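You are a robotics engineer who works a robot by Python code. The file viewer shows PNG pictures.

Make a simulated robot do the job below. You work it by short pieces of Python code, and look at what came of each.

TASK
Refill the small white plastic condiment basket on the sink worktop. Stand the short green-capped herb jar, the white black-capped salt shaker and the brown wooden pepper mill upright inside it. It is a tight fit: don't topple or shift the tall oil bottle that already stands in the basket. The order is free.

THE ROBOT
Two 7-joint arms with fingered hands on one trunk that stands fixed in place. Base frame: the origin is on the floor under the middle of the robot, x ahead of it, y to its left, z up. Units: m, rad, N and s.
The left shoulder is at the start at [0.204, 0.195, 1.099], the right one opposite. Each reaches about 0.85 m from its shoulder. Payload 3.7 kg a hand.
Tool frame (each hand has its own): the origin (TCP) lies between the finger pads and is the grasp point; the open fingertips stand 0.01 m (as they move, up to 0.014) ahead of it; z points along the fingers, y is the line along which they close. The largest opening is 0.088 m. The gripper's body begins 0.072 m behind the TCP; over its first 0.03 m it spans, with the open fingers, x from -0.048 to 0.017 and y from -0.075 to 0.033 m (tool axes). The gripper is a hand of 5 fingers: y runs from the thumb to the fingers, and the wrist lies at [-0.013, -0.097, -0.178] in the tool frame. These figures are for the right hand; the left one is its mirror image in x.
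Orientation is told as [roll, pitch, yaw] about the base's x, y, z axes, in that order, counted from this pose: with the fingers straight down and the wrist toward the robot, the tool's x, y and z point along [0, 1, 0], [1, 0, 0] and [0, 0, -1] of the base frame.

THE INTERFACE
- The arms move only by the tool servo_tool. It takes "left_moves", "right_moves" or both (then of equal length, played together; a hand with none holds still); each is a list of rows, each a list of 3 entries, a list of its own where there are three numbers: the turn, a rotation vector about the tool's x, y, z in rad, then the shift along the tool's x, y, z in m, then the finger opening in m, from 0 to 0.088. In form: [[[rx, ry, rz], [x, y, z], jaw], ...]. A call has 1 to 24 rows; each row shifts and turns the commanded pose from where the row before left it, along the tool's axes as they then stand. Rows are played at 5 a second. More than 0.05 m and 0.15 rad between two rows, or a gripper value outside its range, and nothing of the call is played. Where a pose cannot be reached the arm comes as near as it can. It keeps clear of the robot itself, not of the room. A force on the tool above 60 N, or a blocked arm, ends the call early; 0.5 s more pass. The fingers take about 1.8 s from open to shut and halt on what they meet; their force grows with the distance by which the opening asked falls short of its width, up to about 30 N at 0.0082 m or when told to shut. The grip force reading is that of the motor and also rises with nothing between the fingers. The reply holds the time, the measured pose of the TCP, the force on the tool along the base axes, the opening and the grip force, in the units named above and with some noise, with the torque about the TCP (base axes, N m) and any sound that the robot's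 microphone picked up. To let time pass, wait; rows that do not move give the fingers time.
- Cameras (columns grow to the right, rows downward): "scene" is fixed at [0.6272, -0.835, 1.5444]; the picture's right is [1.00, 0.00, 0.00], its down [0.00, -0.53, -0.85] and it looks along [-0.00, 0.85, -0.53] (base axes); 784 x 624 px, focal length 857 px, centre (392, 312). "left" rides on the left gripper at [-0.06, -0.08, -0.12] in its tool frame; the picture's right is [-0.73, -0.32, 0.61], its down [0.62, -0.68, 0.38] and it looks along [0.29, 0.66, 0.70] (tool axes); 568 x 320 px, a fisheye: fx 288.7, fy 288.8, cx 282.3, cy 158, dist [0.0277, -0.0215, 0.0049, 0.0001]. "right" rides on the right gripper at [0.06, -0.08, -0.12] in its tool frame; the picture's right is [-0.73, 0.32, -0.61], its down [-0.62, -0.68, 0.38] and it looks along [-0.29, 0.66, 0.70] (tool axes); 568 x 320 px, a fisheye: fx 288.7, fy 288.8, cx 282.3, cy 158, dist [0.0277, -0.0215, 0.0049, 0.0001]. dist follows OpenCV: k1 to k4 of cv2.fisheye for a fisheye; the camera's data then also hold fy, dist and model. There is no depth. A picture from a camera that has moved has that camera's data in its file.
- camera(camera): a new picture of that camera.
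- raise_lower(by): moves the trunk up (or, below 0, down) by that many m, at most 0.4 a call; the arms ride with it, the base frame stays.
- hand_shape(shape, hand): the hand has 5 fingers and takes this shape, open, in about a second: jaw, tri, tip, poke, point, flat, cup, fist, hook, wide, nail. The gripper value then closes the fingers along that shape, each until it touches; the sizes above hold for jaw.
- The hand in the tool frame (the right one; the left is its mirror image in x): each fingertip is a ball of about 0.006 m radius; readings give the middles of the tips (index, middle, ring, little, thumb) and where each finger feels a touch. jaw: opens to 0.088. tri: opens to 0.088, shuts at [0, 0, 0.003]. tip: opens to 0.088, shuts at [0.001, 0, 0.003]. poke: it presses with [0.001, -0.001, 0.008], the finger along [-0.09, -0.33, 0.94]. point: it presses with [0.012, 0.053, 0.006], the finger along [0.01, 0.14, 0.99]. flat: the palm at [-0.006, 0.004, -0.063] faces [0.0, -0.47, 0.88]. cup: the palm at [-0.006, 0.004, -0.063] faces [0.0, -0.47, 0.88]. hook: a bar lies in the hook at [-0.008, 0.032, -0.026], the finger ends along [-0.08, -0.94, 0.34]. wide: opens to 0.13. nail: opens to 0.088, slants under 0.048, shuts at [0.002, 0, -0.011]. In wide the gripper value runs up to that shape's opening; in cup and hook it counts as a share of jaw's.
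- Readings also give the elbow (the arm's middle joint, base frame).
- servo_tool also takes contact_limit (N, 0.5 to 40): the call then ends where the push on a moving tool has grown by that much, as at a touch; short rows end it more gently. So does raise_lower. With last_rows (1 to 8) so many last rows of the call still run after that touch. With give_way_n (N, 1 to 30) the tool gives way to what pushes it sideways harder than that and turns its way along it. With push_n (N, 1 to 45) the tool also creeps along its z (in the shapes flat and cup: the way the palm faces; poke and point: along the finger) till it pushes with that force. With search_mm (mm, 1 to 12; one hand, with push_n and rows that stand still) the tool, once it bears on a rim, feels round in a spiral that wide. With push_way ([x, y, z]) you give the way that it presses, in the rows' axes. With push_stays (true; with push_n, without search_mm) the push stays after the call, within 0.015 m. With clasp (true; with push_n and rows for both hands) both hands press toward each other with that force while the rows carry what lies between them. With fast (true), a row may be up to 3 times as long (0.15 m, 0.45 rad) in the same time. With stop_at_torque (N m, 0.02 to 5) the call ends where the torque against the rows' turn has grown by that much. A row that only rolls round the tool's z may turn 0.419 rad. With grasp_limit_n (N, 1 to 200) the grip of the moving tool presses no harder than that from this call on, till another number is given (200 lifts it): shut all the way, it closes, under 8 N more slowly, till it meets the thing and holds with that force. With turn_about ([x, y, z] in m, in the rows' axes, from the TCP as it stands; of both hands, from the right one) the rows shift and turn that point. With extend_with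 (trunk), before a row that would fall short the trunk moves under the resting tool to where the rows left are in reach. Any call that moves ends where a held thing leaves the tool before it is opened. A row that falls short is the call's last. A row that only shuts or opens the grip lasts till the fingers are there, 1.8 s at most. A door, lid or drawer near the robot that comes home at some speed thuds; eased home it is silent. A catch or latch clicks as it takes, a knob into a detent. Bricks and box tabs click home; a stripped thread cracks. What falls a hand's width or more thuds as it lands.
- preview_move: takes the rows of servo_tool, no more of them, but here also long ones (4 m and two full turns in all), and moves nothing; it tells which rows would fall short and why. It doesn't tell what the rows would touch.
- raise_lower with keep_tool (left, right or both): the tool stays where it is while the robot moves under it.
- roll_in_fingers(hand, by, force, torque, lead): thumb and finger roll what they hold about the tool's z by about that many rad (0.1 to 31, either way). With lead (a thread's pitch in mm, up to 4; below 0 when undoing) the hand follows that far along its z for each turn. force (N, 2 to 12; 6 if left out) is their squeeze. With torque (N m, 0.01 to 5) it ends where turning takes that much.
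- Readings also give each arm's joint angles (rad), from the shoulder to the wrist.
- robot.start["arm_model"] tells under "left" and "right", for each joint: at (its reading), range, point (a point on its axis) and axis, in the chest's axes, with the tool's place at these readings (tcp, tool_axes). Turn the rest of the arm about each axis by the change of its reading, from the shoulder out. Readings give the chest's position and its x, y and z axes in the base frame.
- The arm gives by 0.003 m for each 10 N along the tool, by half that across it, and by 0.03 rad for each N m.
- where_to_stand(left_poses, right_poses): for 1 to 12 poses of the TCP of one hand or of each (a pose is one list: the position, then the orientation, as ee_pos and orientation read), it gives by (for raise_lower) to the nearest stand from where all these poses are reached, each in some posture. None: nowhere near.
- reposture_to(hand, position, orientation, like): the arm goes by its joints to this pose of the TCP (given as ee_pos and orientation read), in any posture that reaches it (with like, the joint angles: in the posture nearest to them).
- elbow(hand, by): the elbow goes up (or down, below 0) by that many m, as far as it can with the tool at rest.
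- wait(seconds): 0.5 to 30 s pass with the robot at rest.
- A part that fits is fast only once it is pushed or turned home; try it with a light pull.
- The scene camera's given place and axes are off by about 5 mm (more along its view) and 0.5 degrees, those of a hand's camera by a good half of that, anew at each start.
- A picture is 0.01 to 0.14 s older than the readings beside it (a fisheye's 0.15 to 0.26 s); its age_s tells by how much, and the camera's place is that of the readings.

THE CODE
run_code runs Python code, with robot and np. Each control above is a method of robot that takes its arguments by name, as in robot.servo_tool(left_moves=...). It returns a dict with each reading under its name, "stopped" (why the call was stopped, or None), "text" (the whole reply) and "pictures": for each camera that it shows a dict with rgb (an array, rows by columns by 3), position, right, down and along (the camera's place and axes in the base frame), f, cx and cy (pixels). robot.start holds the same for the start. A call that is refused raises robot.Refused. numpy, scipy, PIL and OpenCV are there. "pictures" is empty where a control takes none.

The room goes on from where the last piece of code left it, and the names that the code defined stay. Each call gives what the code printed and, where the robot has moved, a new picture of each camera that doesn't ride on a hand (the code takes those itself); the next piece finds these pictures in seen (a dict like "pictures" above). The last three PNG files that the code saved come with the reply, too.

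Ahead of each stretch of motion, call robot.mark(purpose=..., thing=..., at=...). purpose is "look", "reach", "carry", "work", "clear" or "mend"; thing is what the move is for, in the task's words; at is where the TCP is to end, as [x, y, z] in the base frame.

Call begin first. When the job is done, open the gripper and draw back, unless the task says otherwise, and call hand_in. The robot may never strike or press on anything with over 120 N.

Request:
begin()

```text
The code runs in /workdir/runs/start0.
time: 0.0
left_ee_pos: [0.558, 0.0256, 1.2726]
left_orientation: [-0.001, 0.0, 0.0]
left_ft_force: [-0.6, -0.6, 0.3]
left_ft_torque: [-0.01, -0.02, 0.03]
left_grip_width: 0.0875
left_finger_force: 0.1
left_shape: jaw
left_fingertips: [[-0.005, 0.0495, 0.0018], [0.0092, 0.05, 0.0035], [0.0231, 0.0496, 0.0005], [0.0366, 0.0485, -0.0154], [-0.0001, -0.0504, 0.0008]]
left_joint angles: [2.709, 0.396, -1.112, 1.719, 1.58, -2.011, 1.312]
left_elbow: [0.4611, 0.299, 1.2885]
right_ee_pos: [0.4609, -0.3609, 1.1912]
right_orientation: [0.0, 0.002, 0.001]
right_ft_force: [0.2, -0.1, -0.2]
right_ft_torque: [-0.04, 0.0, 0.02]
right_grip_width: 0.0876
right_finger_force: 0.0
right_shape: jaw
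right_fingertips: [[0.0046, 0.0494, 0.0027], [-0.0088, 0.0505, 0.003], [-0.023, 0.0491, 0.0004], [-0.0362, 0.0479, -0.0157], [-0.0003, -0.05, -0.0004]]
right_joint angles: [1.333, 2.14, -0.099, 2.135, 2.087, -1.328, 0.431]
right_elbow: [0.0989, -0.4761, 1.2445]
trunk travel left (down, up): [-0.125, 0.29]
chest position: [0.1864, -0.0006, 1.1102]
chest axes: [[0.8521, 0.0, -0.5235], [0.0, 1.0, 0.0], [0.5235, 0.0, 0.8521]]
at 0 s; pictures: scene
```

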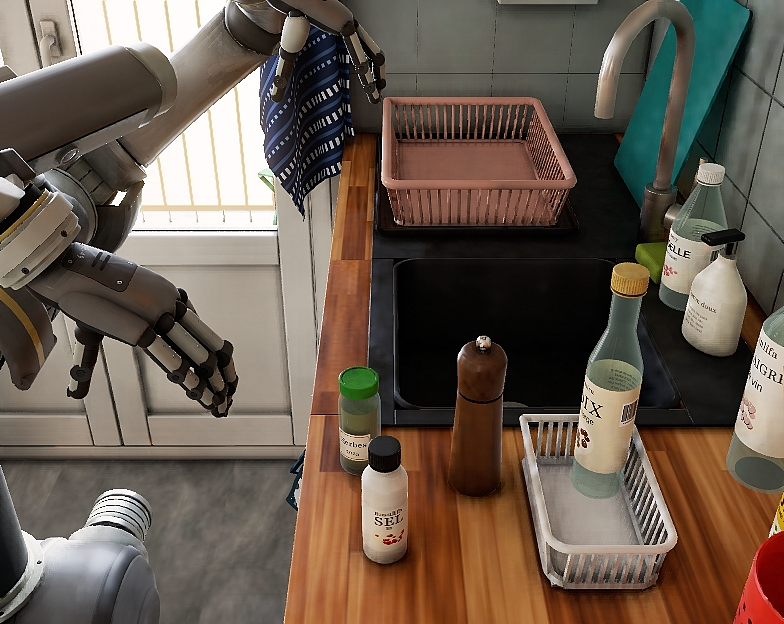

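```python
from PIL import Image
import json
s=robot.start
print(s.keys())
for k,v in s.items():
    if k not in ('pictures',): print(k, v)
P={}
for c in ['scene','left','right']:
    r=robot.camera(camera=c)
    p=r['pictures'][c]; P[c]=p
    print(c,{k:v for k,v in p.items() if k!='rgb'})
Image.fromarray(P['scene']['rgb']).crop((300,230,784,624)).resize((1452,1182),Image.LANCZOS).save('a.png')
Image.fromarray(P['left']['rgb']).resize((1136,640),Image.LANCZOS).save('b.png')
Image.fromarray(P['right']['rgb']).resize((1136,640),Image.LANCZOS).save('c.png')
```

```text
dict_keys(['stopped', 'text', 'time', 'left_ee_pos', 'left_orientation', 'left_ft_force', 'left_ft_torque', 'left_grip_width', 'left_finger_force', 'left_shape', 'left_fingertips', 'left_joint angles', 'left_elbow', 'right_ee_pos', 'right_orientation', 'right_ft_force', 'right_ft_torque', 'right_grip_width', 'right_finger_force', 'right_shape', 'right_fingertips', 'right_joint angles', 'right_elbow', 'trunk travel left (down, up)', 'chest position', 'chest axes', 'pictures', 'arm_model'])
stopped None
text time: 0.0
left_ee_pos: [0.558, 0.0256, 1.2726]
left_orientation: [-0.001, 0.0, 0.0]
left_ft_force: [-0.6, -0.6, 0.3]
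left_ft_torque: [-0.01, -0.02, 0.03]
left_grip_width: 0.0875
left_finger_force: 0.1
left_shape: jaw
left_fingertips: [[-0.005, 0.0495, 0.0018], [0.0092, 0.05, 0.0035], [0.0231, 0.0496, 0.0005], [0.0366, 0.0485, -0.0154], [-0.0001, -0.0504, 0.0008]]
left_joint angles: [2.709, 0.396, -1.112, 1.719, 1.58, -2.011, 1.312]
left_elbow: [0.4611, 0.299, 1.2885]
right_ee_pos: [0.4609, -0.3609, 1.1912]
right_orientation: [0.0, 0.002, 0.001]
right_ft_force: [0.2, -0.1, -0.2]
right_ft_torque: [-0.04, 0.0, 0.02]
right_grip_width: 0.0876
right_finger_force: 0.0
right_shape: jaw
right_fingertips: [[0.0046, 0.0494, 0.0027], [-0.0088, 0.0505, 0.003], [-0.023, 0.0491, 0.0004], [-0.0362, 0.0479, -0.0157], [-0.0003, -0.05, -0.0004]]
right_joint angles: [1.333, 2.14, -0.099, 2.135, 2.087, -1.328, 0.431]
right_elbow: [0.0989, -0.4761, 1.2445]
trunk travel left (down, up): [-0.125, 0.29]
chest position: [0.1864, -0.0006, 1.1102]
chest axes: [[0.8521, 0.0, -0.5235], [0.0, 1.0, 0.0], [0.5235, 0.0, 0.8521]]
time 0.0
left_ee_pos [0.558, 0.0256, 1.2726]
left_orientation [-0.001, 0.0, 0.0]
left_ft_force [-0.6, -0.6, 0.3]
left_ft_torque [-0.01, -0.02, 0.03]
left_grip_width 0.0875
left_finger_force 0.1
left_shape jaw
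left_fingertips [[-0.005, 0.0495, 0.0018], [0.0092, 0.05, 0.0035], [0.0231, 0.0496, 0.0005], [0.0366, 0.0485, -0.0154], [-0.0001, -0.0504, 0.0008]]
left_joint angles [2.709, 0.396, -1.112, 1.719, 1.58, -2.011, 1.312]
left_elbow [0.4611, 0.299, 1.2885]
right_ee_pos [0.4609, -0.3609, 1.1912]
right_orientation [0.0, 0.002, 0.001]
right_ft_force [0.2, -0.1, -0.2]
right_ft_torque [-0.04, 0.0, 0.02]
right_grip_width 0.0876
right_finger_force 0.0
right_shape jaw
right_fingertips [[0.0046, 0.0494, 0.0027], [-0.0088, 0.0505, 0.003], [-0.023, 0.0491, 0.0004], [-0.0362, 0.0479, -0.0157], [-0.0003, -0.05, -0.0004]]
right_joint angles [1.333, 2.14, -0.099, 2.135, 2.087, -1.328, 0.431]
right_elbow [0.0989, -0.4761, 1.2445]
trunk travel left (down, up) [-0.125, 0.29]
chest position [0.1864, -0.0006, 1.1102]
chest axes [[0.8521, 0.0, -0.5235], [0.0, 1.0, 0.0], [0.5235, 0.0, 0.8521]]
arm_model {'left': {'at': [2.70805, 0.39654, -1.11177, 1.7195, 1.57987, -2.0101, 1.31231], 'range': [[-1.15192, 2.96706], [-0.40143, 2.56563], [-2.56563, 2.56563], [0.03491, 2.51327], [-2.86234, 2.86234], [-2.00713, 2.00713], [-3.00197, 3.00197]], 'point': [[0.02, 0.125, 0.0], [0.02, 0.195, 0.0], [0.0587, 0.2336, 0.0836], [0.1413, 0.2987, 0.2936], [0.121, 0.2205, 0.3571], [0.056, 0.0377, 0.4346], [0.1072, 0.0377, 0.4145]], 'axis': [[0.0, -1.0, 0.0], [-0.9075, 0.0, 0.4201], [-0.3875, -0.3862, -0.837], [0.8854, -0.4087, -0.2214], [0.3112, 0.875, -0.3708], [-0.3533, -0.2557, -0.8999], [-0.9308, -0.0001, 0.3655]], 'slides': [False, False, False, False, False, False, False], 'tcp': [0.2317, 0.0251, 0.3337], 'tool_axes': [[-0.0001, 1.0, 0.0], [0.8521, 0.0001, 0.5234], [0.5234, 0.0, -0.8521]]}, 'right': {'at': [1.33361, 2.13925, -0.09948, 2.13506, 2.08776, -1.32872, 0.43075], 'range': [[-1.15192, 2.96706], [-0.40143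, 2.56563], [-2.56563, 2.56563], [0.03491, 2.51327], [-2.86234, 2.86234], [-2.00713, 2.00713], [-3.00197, 3.00197]], 'point': [[0.02, -0.125, 0.0], [0.02, -0.195, 0.0], [-0.0322, -0.2791, 0.0126], [-0.1447, -0.4771, 0.0705], [-0.0992, -0.4594, 0.161], [0.0149, -0.3747, 0.3141], [0.066, -0.3747, 0.294]], 'axis': [[0.0, -1.0, 0.0], [-0.2349, 0.0, -0.972], [-0.5232, -0.8428, 0.1265], [-0.7918, 0.5356, 0.2935], [0.546, 0.4056, 0.733], [0.1535, -0.9086, 0.3884], [0.9305, 0.0006, -0.3664]], 'slides': [False, False, False, False, False, False, False], 'tcp': [0.1904, -0.362, 0.2131], 'tool_axes': [[-0.0006, 1.0, 0.0001], [0.8526, 0.0004, 0.5226], [0.5226, 0.0004, -0.8526]]}}
scene {'position': array([ 0.6272, -0.835 ,  1.5444]), 'right': array([1.    , 0.0021, 0.    ]), 'down': array([ 0.0011, -0.5284, -0.849 ]), 'along': array([-0.0018,  0.849 , -0.5284]), 'f': 857.2, 'cx': 392.0, 'cy': 312.0, 'age_s': 0.095}
left {'position': array([ 0.4807, -0.0348,  1.393 ]), 'right': array([-0.3243, -0.7258, -0.6066]), 'down': array([-0.6815,  0.6241, -0.3822]), 'along': array([ 0.656 ,  0.2895, -0.697 ]), 'f': 288.7, 'cx': 282.3, 'cy': 158.0, 'fy': 288.8, 'dist': array([ 0.0277, -0.0215,  0.0049,  0.0001]), 'model': 'fisheye', 'age_s': 0.195}
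right {'position': array([ 0.3815, -0.3006,  1.3118]), 'right': array([ 0.3234, -0.7265,  0.6064]), 'down': array([-0.6816, -0.6234, -0.3832]), 'along': array([ 0.6564, -0.2894, -0.6967]), 'f': 288.7, 'cx': 282.3, 'cy': 158.0, 'fy': 288.8, 'dist': array([ 0.0277, -0.0215,  0.0049,  0.0001]), 'model': 'fisheye', 'age_s': 0.184}
at 0 s; pictures: a.png, b.png, c.png
```

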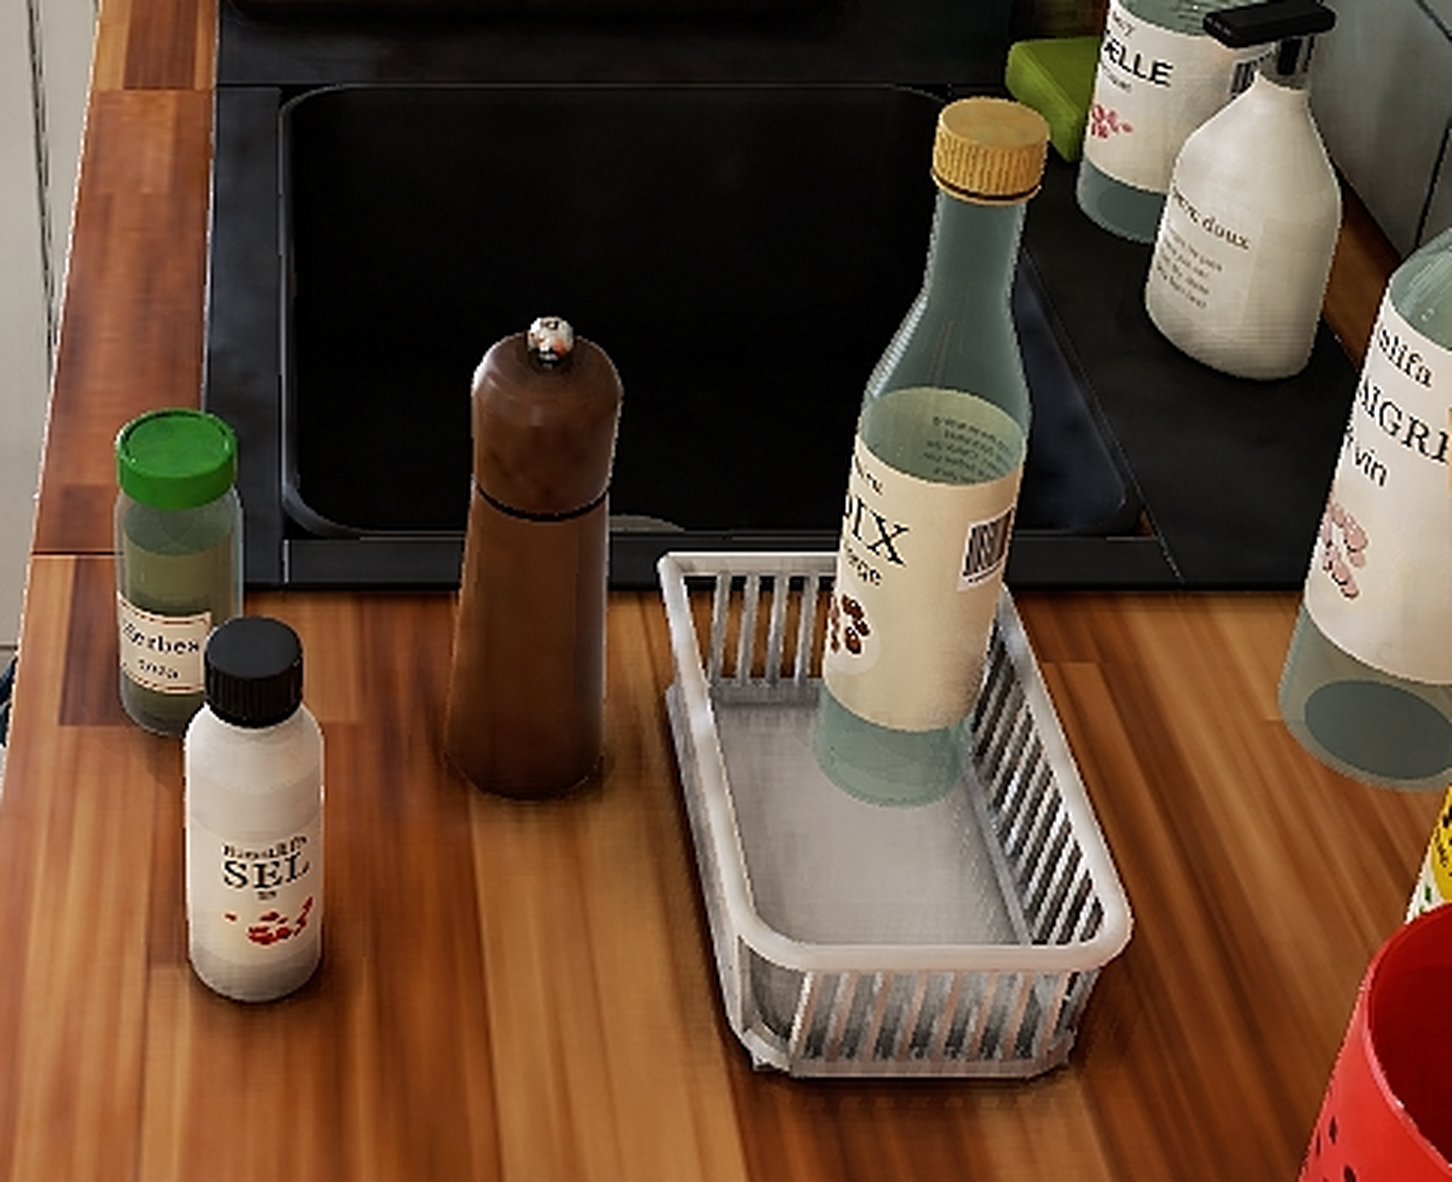

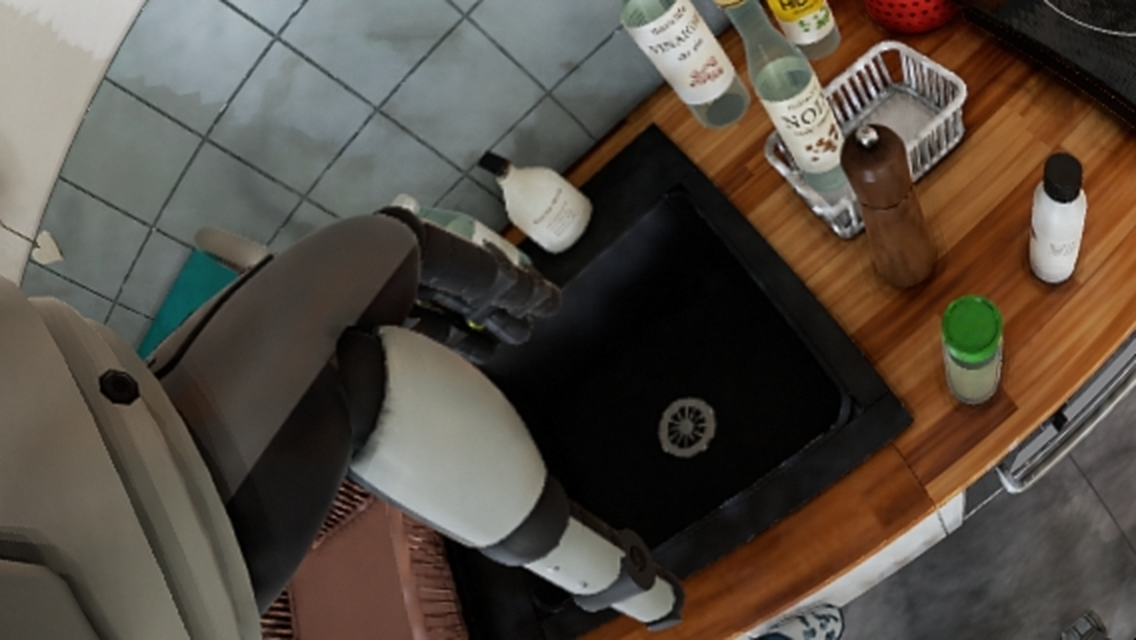

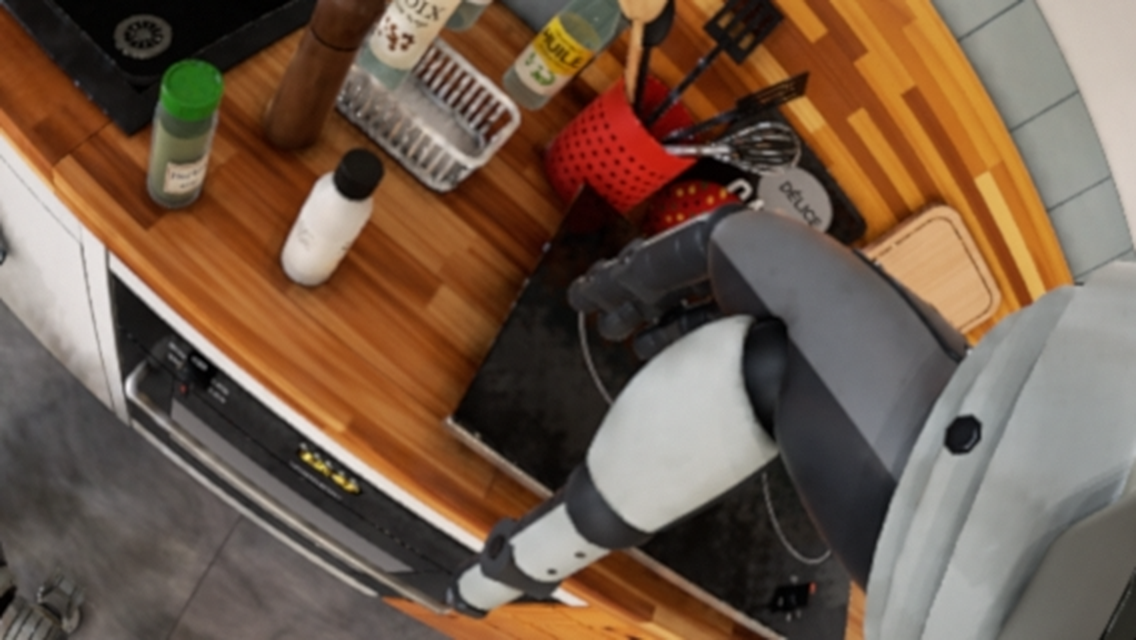

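```python
import cv2
from PIL import ImageDraw
from scipy.spatial.transform import Rotation as Rot
def ray(p,u,v):
    if p.get('model')=='fisheye':
        K=np.array([[p['f'],0,p['cx']],[0,p['fy'],p['cy']],[0,0,1]])
        x,y=cv2.fisheye.undistortPoints(np.array([[[u,v]]],float),K,np.array(p['dist'],float))[0,0]
    else:
        x,y=(u-p['cx'])/p['f'],(v-p['cy'])/p['f']
    d=x*np.array(p['right'])+y*np.array(p['down'])+np.array(p['along'])
    return np.array(p['position']),d/np.linalg.norm(d)
def proj(p,X):
    X=np.atleast_2d(X)-np.array(p['position'])
    c=np.stack([X@p['right'],X@p['down'],X@p['along']],1)
    if p.get('model')=='fisheye':
        r=np.hypot(c[:,0],c[:,1]); th=np.arctan2(r,c[:,2]); k=p['dist']
        td=th*(1+k[0]*th**2+k[1]*th**4+k[2]*th**6+k[3]*th**8)
        return np.stack([p['cx']+p['f']*td*c[:,0]/r,p['cy']+p['fy']*td*c[:,1]/r],1)
    return np.stack([p['cx']+p['f']*c[:,0]/c[:,2],p['cy']+p['f']*c[:,1]/c[:,2]],1)
def tri(obs):
    A=np.zeros((3,3));b=np.zeros(3)
    for p,u,v in obs:
        o,d=ray(p,u,v);M=np.eye(3)-np.outer(d,d);A+=M;b+=M@o
    X=np.linalg.solve(A,b)
    return X,[np.round(proj(p,X)[0]-[u,v],1) for p,u,v in obs]
def onz(p,u,v,z):
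    o,d=ray(p,u,v);return o+d*(z-o[2])/d[2]
def crop(p,box,sc,name,pts=None,lines=None,grid=20):
    im=Image.fromarray(p['rgb']).crop(box).resize((int((box[2]-box[0])*sc),int((box[3]-box[1])*sc)),Image.BICUBIC)
    d=ImageDraw.Draw(im)
    f=lambda u,v:((u-box[0]+.5)*sc,(v-box[1]+.5)*sc)
    if grid:
        for u in range(-(-box[0]//grid)*grid,box[2],grid):
            x,_=f(u,0); d.line([(x,0),(x,8)],fill='cyan'); d.text((x+2,8),str(u),fill='cyan')
            for v in range(-(-box[1]//grid)*grid,box[3],grid):
                x,y=f(u,v); d.ellipse([x-1,y-1,x+1,y+1],fill='cyan')
        for v in range(-(-box[1]//grid)*grid,box[3],grid):
            _,y=f(0,v); d.line([(0,y),(8,y)],fill='cyan'); d.text((10,y-4),str(v),fill='cyan')
    if lines:
        for L,col in lines:
            uv=proj(p,L); d.line([f(*q) for q in uv],fill=col,width=1)
    if pts is not None:
        for q in proj(p,pts):
            x,y=f(*q); d.ellipse([x-3,y-3,x+3,y+3],outline='red')
    im.save(name)
crop(P['scene'],(320,250,700,610),3.5,'a.png')
crop(P['left'],(350,0,568,220),6,'b.png')
crop(P['right'],(50,0,290,160),6,'c.png')
```

```text
at 0 s; pictures: a.png, b.png, c.png
```

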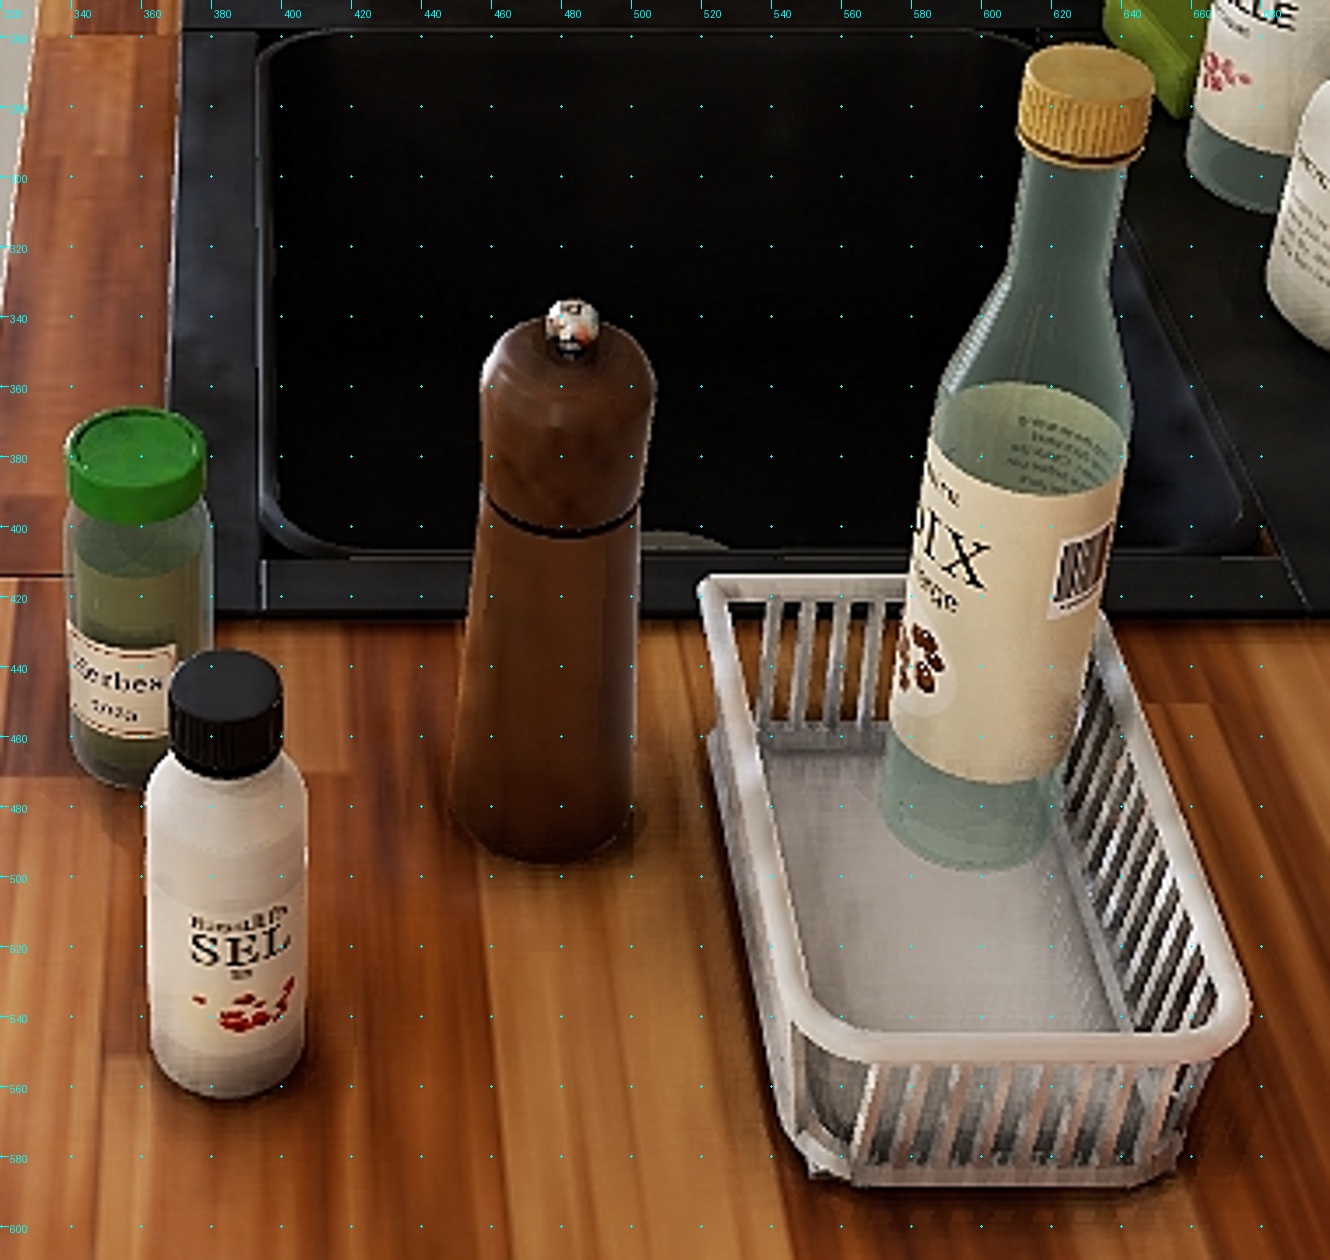

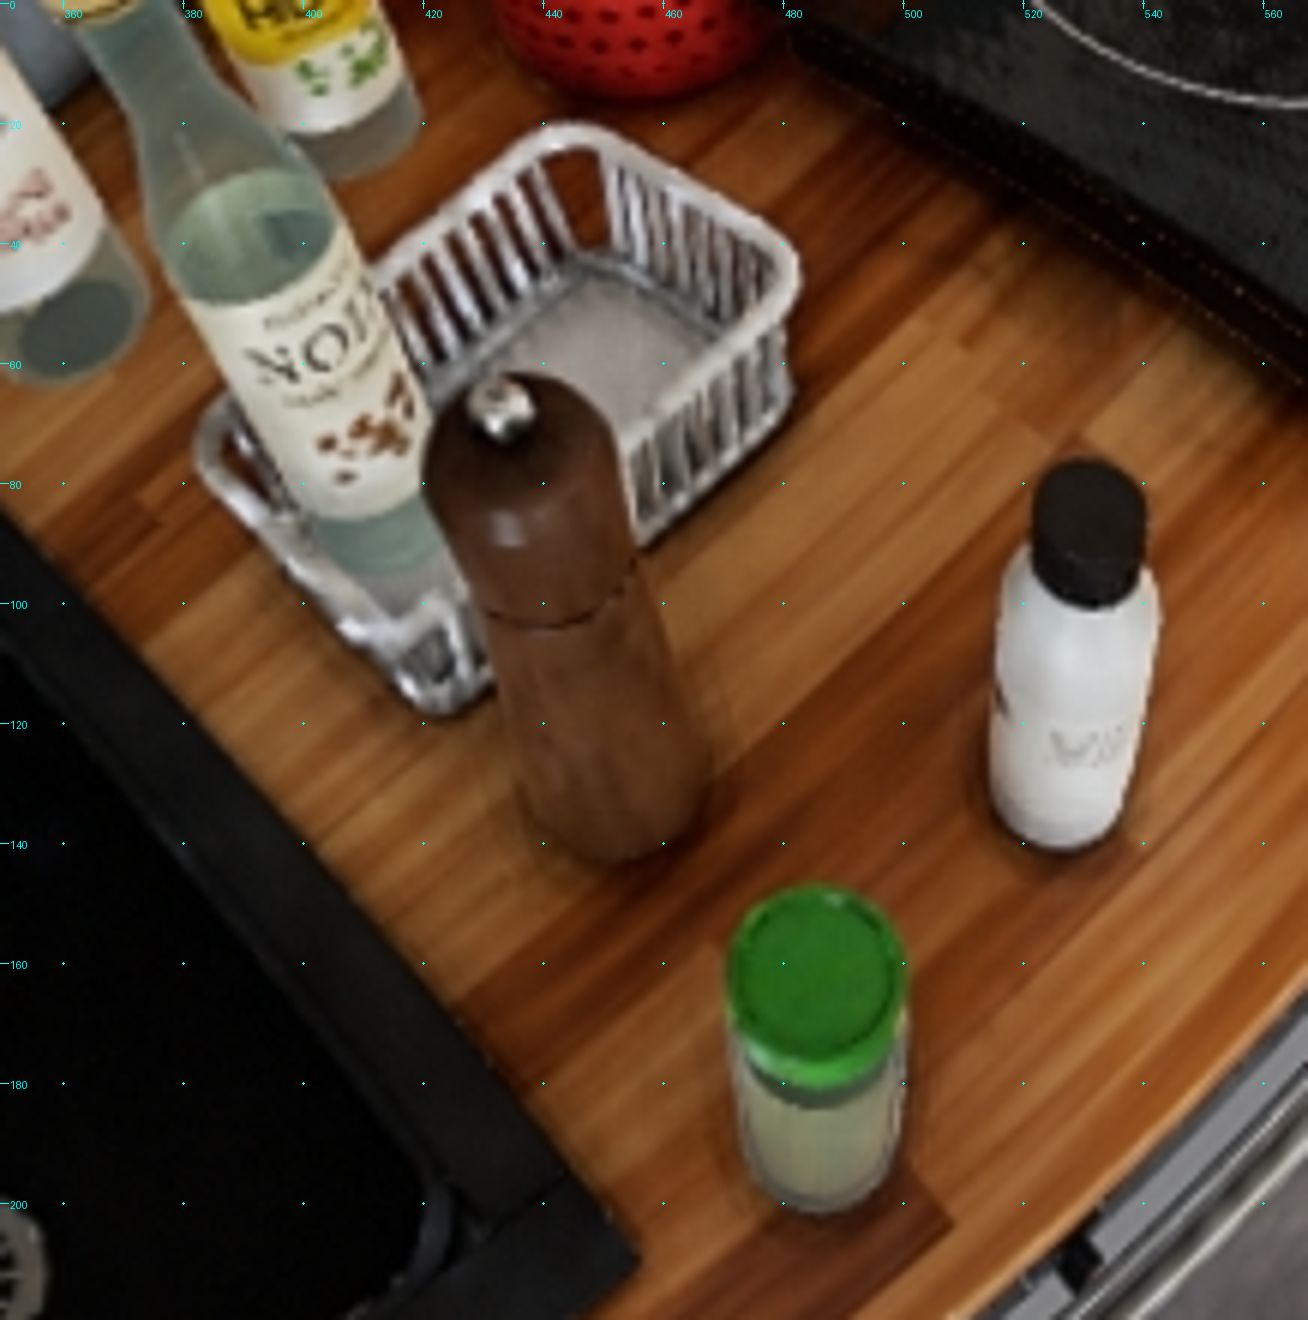

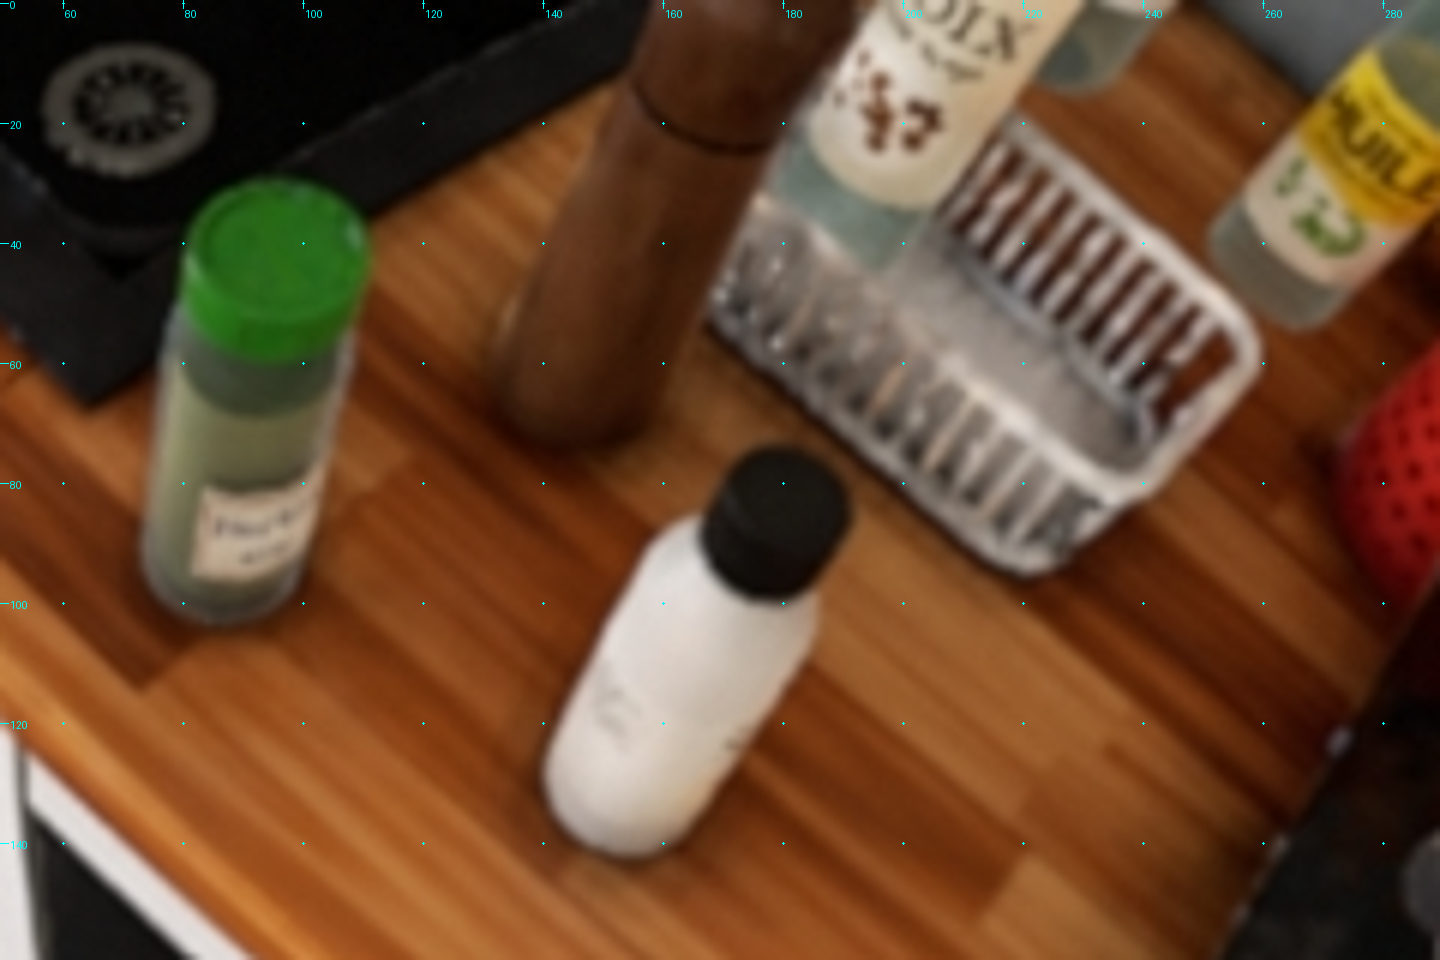

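```python
S,L,R=P['scene'],P['left'],P['right']
cs=lambda x,y:(x/3.5+320-.5,y/3.5+250-.5)
cl=lambda x,y:(x/6+350-.5,y/6-.5)
cr=lambda x,y:(x/6+50-.5,y/6-.5)
np.set_printoptions(precision=4,suppress=True)
pts={
'jar top':[(S,*cs(136,446)),(L,*cl(817,972)),(R,*cr(279,249))],
'salt top':[(S,*cs(226,684)),(L,*cl(1089,508)),(R,*cr(783,496))],
'mill knob':[(S,*cs(573,323)),(L,*cl(501,406))],
'sink corner':[(S,*cs(160,612)),(L,*cl(640,1265)),(R,*cr(88,408))],
'sink corner2':[(L,*cl(640,1265)),(R,*cr(88,408))],
'wood mark':[(L,*cl(955,1225)),(R,*cr(143,690))],
}
for k,o in pts.items(): print(k,*tri(o))
for k in ['jar top','salt top']:
    o=pts[k]
    for a,b in [(0,1),(0,2),(1,2)]: print(k,a,b,*tri([o[a],o[b]]))
```

```text
jar top [ 0.5927 -0.1287  1.0281] [array([ 1.2, -0.9]), array([0.5, 0.1]), array([-0.4,  0.7])]
salt top [ 0.6199 -0.2496  1.0423] [array([ 1.1, -1.4]), array([0.3, 0.8]), array([0.6, 0.8])]
mill knob [ 0.7136 -0.155   1.0885] [array([ 0.8, -0.6]), array([0.6, 0.4])]
sink corner [ 0.5963 -0.0679  0.916 ] [array([ 1.3, -0.7]), array([0.5, 0.1]), array([-0.4,  0.5])]
sink corner2 [ 0.5972 -0.0675  0.916 ] [array([-0.1, -0.2]), array([-0.2,  0. ])]
wood mark [ 0.5502 -0.1416  0.9153] [array([-0.1, -0.6]), array([-0.6,  0.3])]
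jar top 0 1 [ 0.5925 -0.1287  1.0273] [array([ 1. , -0.3]), array([0.6, 0.5])]
jar top 0 2 [ 0.5921 -0.1297  1.0289] [array([ 0.6, -1. ]), array([-0.1,  0.9])]
jar top 1 2 [ 0.5934 -0.1283  1.0285] [array([-0. , -0.2]), array([-0.1,  0. ])]
salt top 0 1 [ 0.62   -0.2506  1.042 ] [array([ 1.2, -0.4]), array([0.7, 0.4])]
salt top 0 2 [ 0.6196 -0.2489  1.0414] [array([ 0.8, -1.2]), array([-0.2,  1. ])]
salt top 1 2 [ 0.6197 -0.2488  1.0439] [array([0.1, 0.5]), array([ 0.5, -0.3])]
at 0 s; pictures: none, as the robot has not moved
```

```python
ZT=0.914
# rim corners / sizes
print('rim far-right(+x,-y) corner',*tri([(S,*cs(1228,1030)),(L,*cl(570,133)),(R,*cr(1246,345))]))
print('rim near (-x,-y) corner',*tri([(S,*cs(812,1028)),(L,*cl(788,275)),(R,*cr(1125,487))]))
print('rim (-x,+y) corner',*tri([(S,*cs(712,590)),(L,*cl(395,640))]))
for nm,q in dict(milll=(449,808),millr=(636,808),millf=(545,864),saltf=(226,1099),saltl=(150,1045),saltr=(304,1045),jarf=(135,789),jarl=(72,742),botl=(880,810),botr=(1054,820),botf=(970,871),bl=(850,1187),br=(1135,1187)).items():
    print(nm,onz(S,*cs(*q),ZT))
def circ(c,r,z,n=48):
    a=np.linspace(0,2*np.pi,n+1);return np.stack([c[0]+r*np.cos(a),c[1]+r*np.sin(a),np.full(n+1,z)],1)
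for z in (0.97,0.975,0.98):
    print(z,[onz(S,*cs(*q),z) for q in [(712,590),(860,588),(790,985),(870,1046),(1170,1046),(1235,1000),(1095,625)]])
```

```text
rim far-right(+x,-y) corner [ 0.8713 -0.2997  0.9704] [array([-0.7, -0. ]), array([-0.3,  0.5]), array([0.7, 0.1])]
rim near (-x,-y) corner [ 0.7691 -0.2993  0.972 ] [array([ 2.5, -1.3]), array([ 0.9, -0.5]), array([-1.3,  0.4])]
rim (-x,+y) corner [ 0.7653 -0.1236  0.9705] [array([ 1. , -0.7]), array([0.6, 0.4])]
milll [ 0.6848 -0.1591  0.914 ]
millr [ 0.7413 -0.1589  0.914 ]
millf [ 0.7119 -0.1828  0.914 ]
saltf [ 0.6185 -0.2723  0.914 ]
saltl [ 0.5974 -0.2532  0.914 ]
saltr [ 0.6398 -0.2531  0.914 ]
jarf [ 0.5896 -0.1509  0.914 ]
jarl [ 0.5692 -0.1298  0.914 ]
botl [ 0.8149 -0.1597  0.914 ]
botr [ 0.8665 -0.1639  0.914 ]
botf [ 0.8369 -0.1855  0.914 ]
bl [ 0.7822 -0.3016  0.914 ]
br [ 0.8568 -0.3015  0.914 ]
0.97 [array([ 0.7642, -0.1242,  0.97  ]), array([ 0.8091, -0.1231,  0.97  ]), array([ 0.7638, -0.2843,  0.97  ]), array([ 0.7808, -0.3049,  0.97  ]), array([ 0.8561, -0.3047,  0.97  ]), array([ 0.8767, -0.2893,  0.97  ]), array([ 0.8761, -0.1404,  0.97  ])]
0.975 [array([ 0.763 , -0.1303,  0.975 ]), array([ 0.8075, -0.1293,  0.975 ]), array([ 0.7626, -0.2891,  0.975 ]), array([ 0.7795, -0.3095,  0.975 ]), array([ 0.8541, -0.3093,  0.975 ]), array([ 0.8745, -0.294 ,  0.975 ]), array([ 0.8739, -0.1464,  0.975 ])]
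0.98 [array([ 0.7618, -0.1365,  0.98  ]), array([ 0.8059, -0.1355,  0.98  ]), array([ 0.7614, -0.2939,  0.98  ]), array([ 0.7781, -0.3141,  0.98  ]), array([ 0.8521, -0.3139,  0.98  ]), array([ 0.8724, -0.2988,  0.98  ]), array([ 0.8717, -0.1525,  0.98  ])]
at 0 s; pictures: none, as the robot has not moved
```

```python
def rrect(x0,x1,y0,y1,r,z):
    out=[]
    for (cx,cy,a0) in [(x1-r,y1-r,0),(x0+r,y1-r,90),(x0+r,y0+r,180),(x1-r,y0+r,270)]:
        for a in np.radians(np.linspace(a0,a0+90,8)): out.append([cx+r*np.cos(a),cy+r*np.sin(a),z])
    out.append(out[0]); out=np.array(out)
    o=[]
    for a,b in zip(out[:-1],out[1:]): o+=list(np.linspace(a,b,5))
    return np.array(o)
jar=np.array([0.5927,-0.1287]);salt=np.array([0.6199,-0.2500]);mill=np.array([0.7136,-0.155]);bot=np.array([0.841,-0.163])
def model():
    Ls=[(circ(jar,.0225,ZT),'red'),(circ(jar,.020,1.028),'red'),(circ(jar,.0225,1.0),'red'),
    (circ(salt,.0215,ZT+.002),'red'),(circ(salt,.0215,1.003),'red'),(circ(salt,.0135,1.042),'red'),(circ(salt,.0135,1.023),'red'),
    (circ(mill,.028,ZT),'red'),(circ(mill,.0225,1.025),'red'),(circ(mill,.0235,1.065),'red'),
    (circ(bot,.0265,ZT+.004),'blue'),(circ(bot,.0265,1.05),'blue'),(circ(bot,.015,1.158),'blue'),
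    (rrect(.764,.877,-.305,-.122,.018,.971),'lime'),(rrect(.772,.868,-.297,-.130,.012,ZT+.004),'yellow')]
    return Ls
crop(S,(320,250,700,610),3.5,'a.png',lines=model(),grid=0)
crop(L,(350,0,568,220),6,'b.png',lines=model(),grid=0)
crop(R,(50,0,290,160),6,'c.png',lines=model(),grid=0)
```

```text
at 0 s; pictures: a.png, b.png, c.png
```

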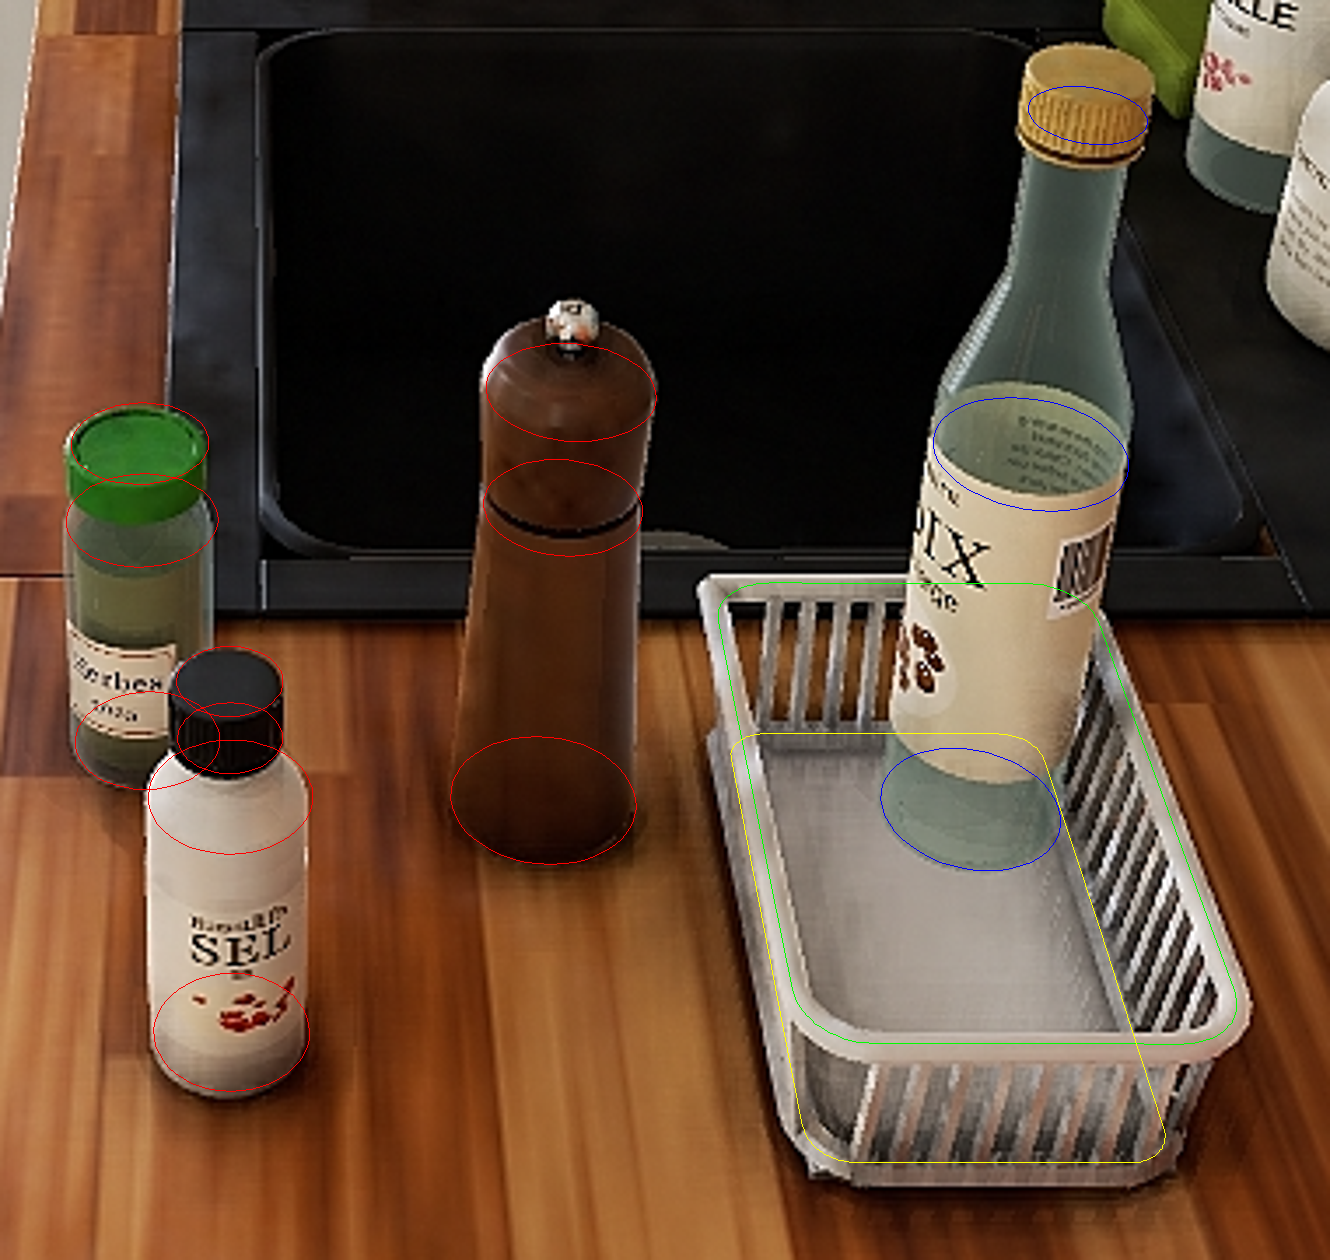

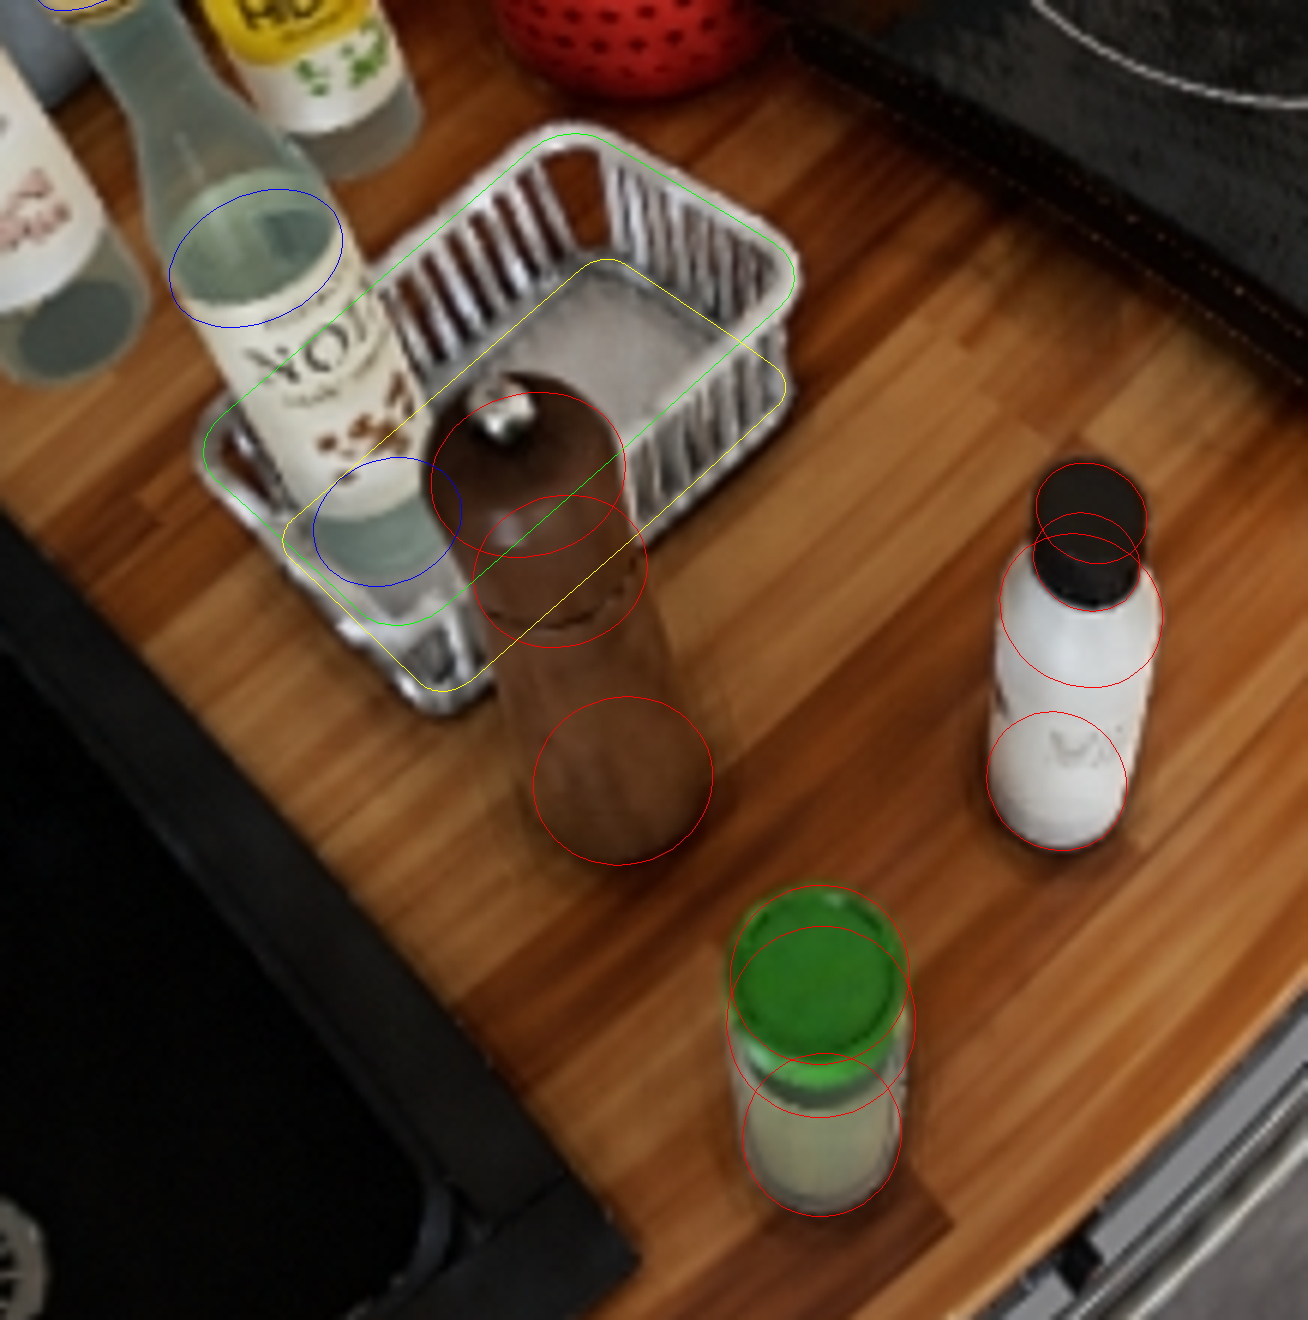

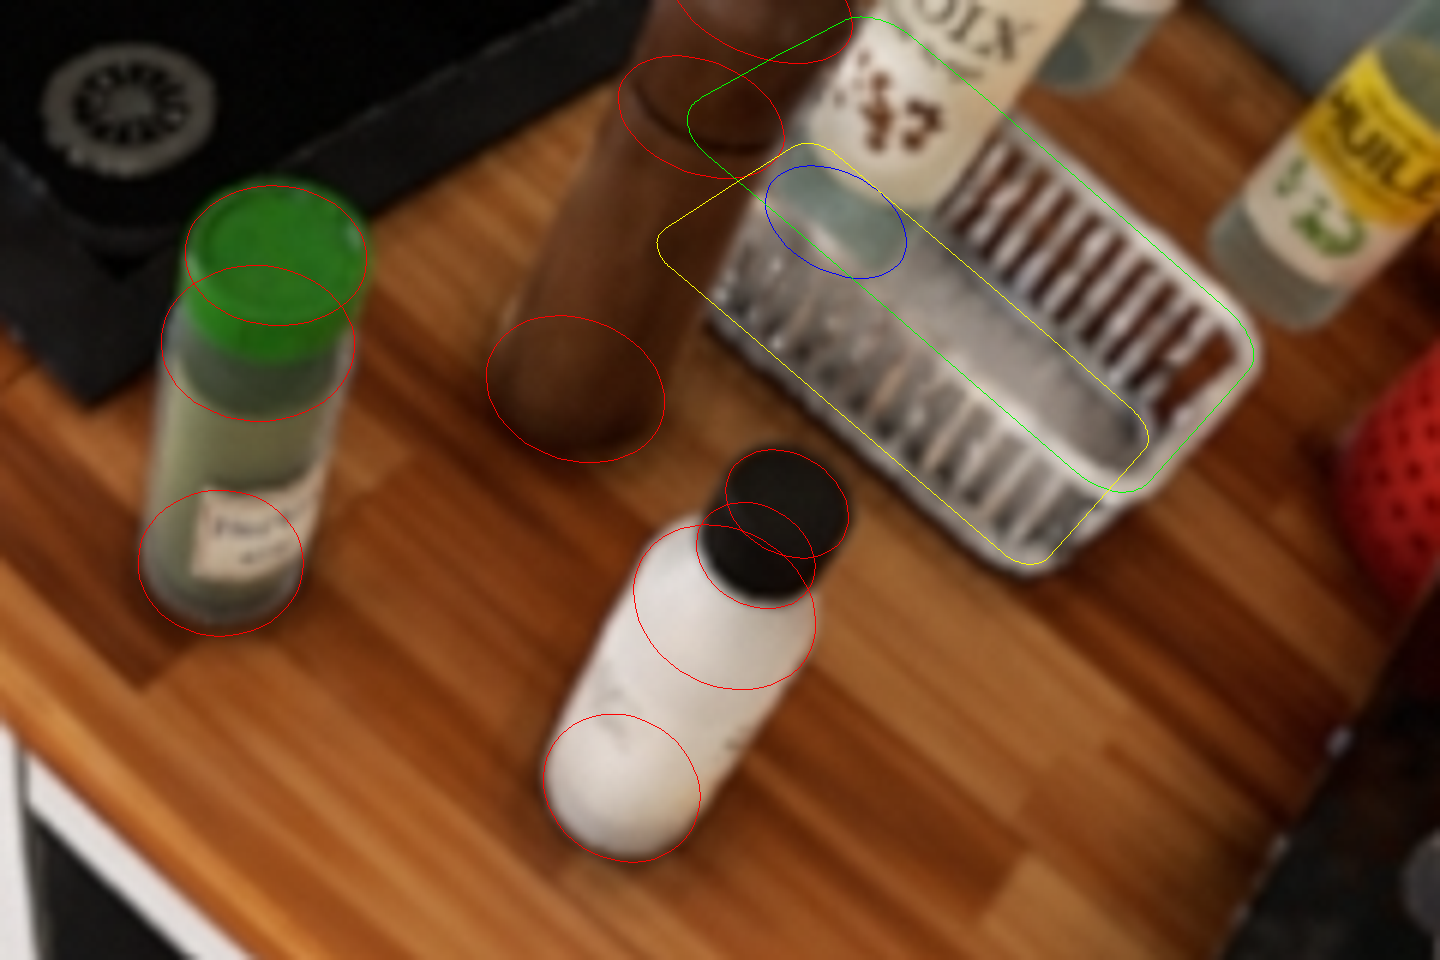

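```python
def avg(c,n=6):
    ps=[robot.camera(camera=c)['pictures'][c] for _ in range(n)]
    p=dict(ps[-1]);p['rgb']=np.mean([q['rgb'].astype(float) for q in ps],0).round().astype(np.uint8)
    for k in ('position','right','down','along'): p[k]=np.mean([q[k] for q in ps],0)
    return p
S0,L0,R0=avg('scene'),avg('left'),avg('right')
crop(S0,(505,400,690,600),7,'a.png',grid=10)
crop(L0,(375,10,490,125),11,'b.png',grid=10)
crop(R0,(155,0,270,105),11,'c.png',grid=10)
```

```text
at 0 s; pictures: a.png, b.png, c.png
```

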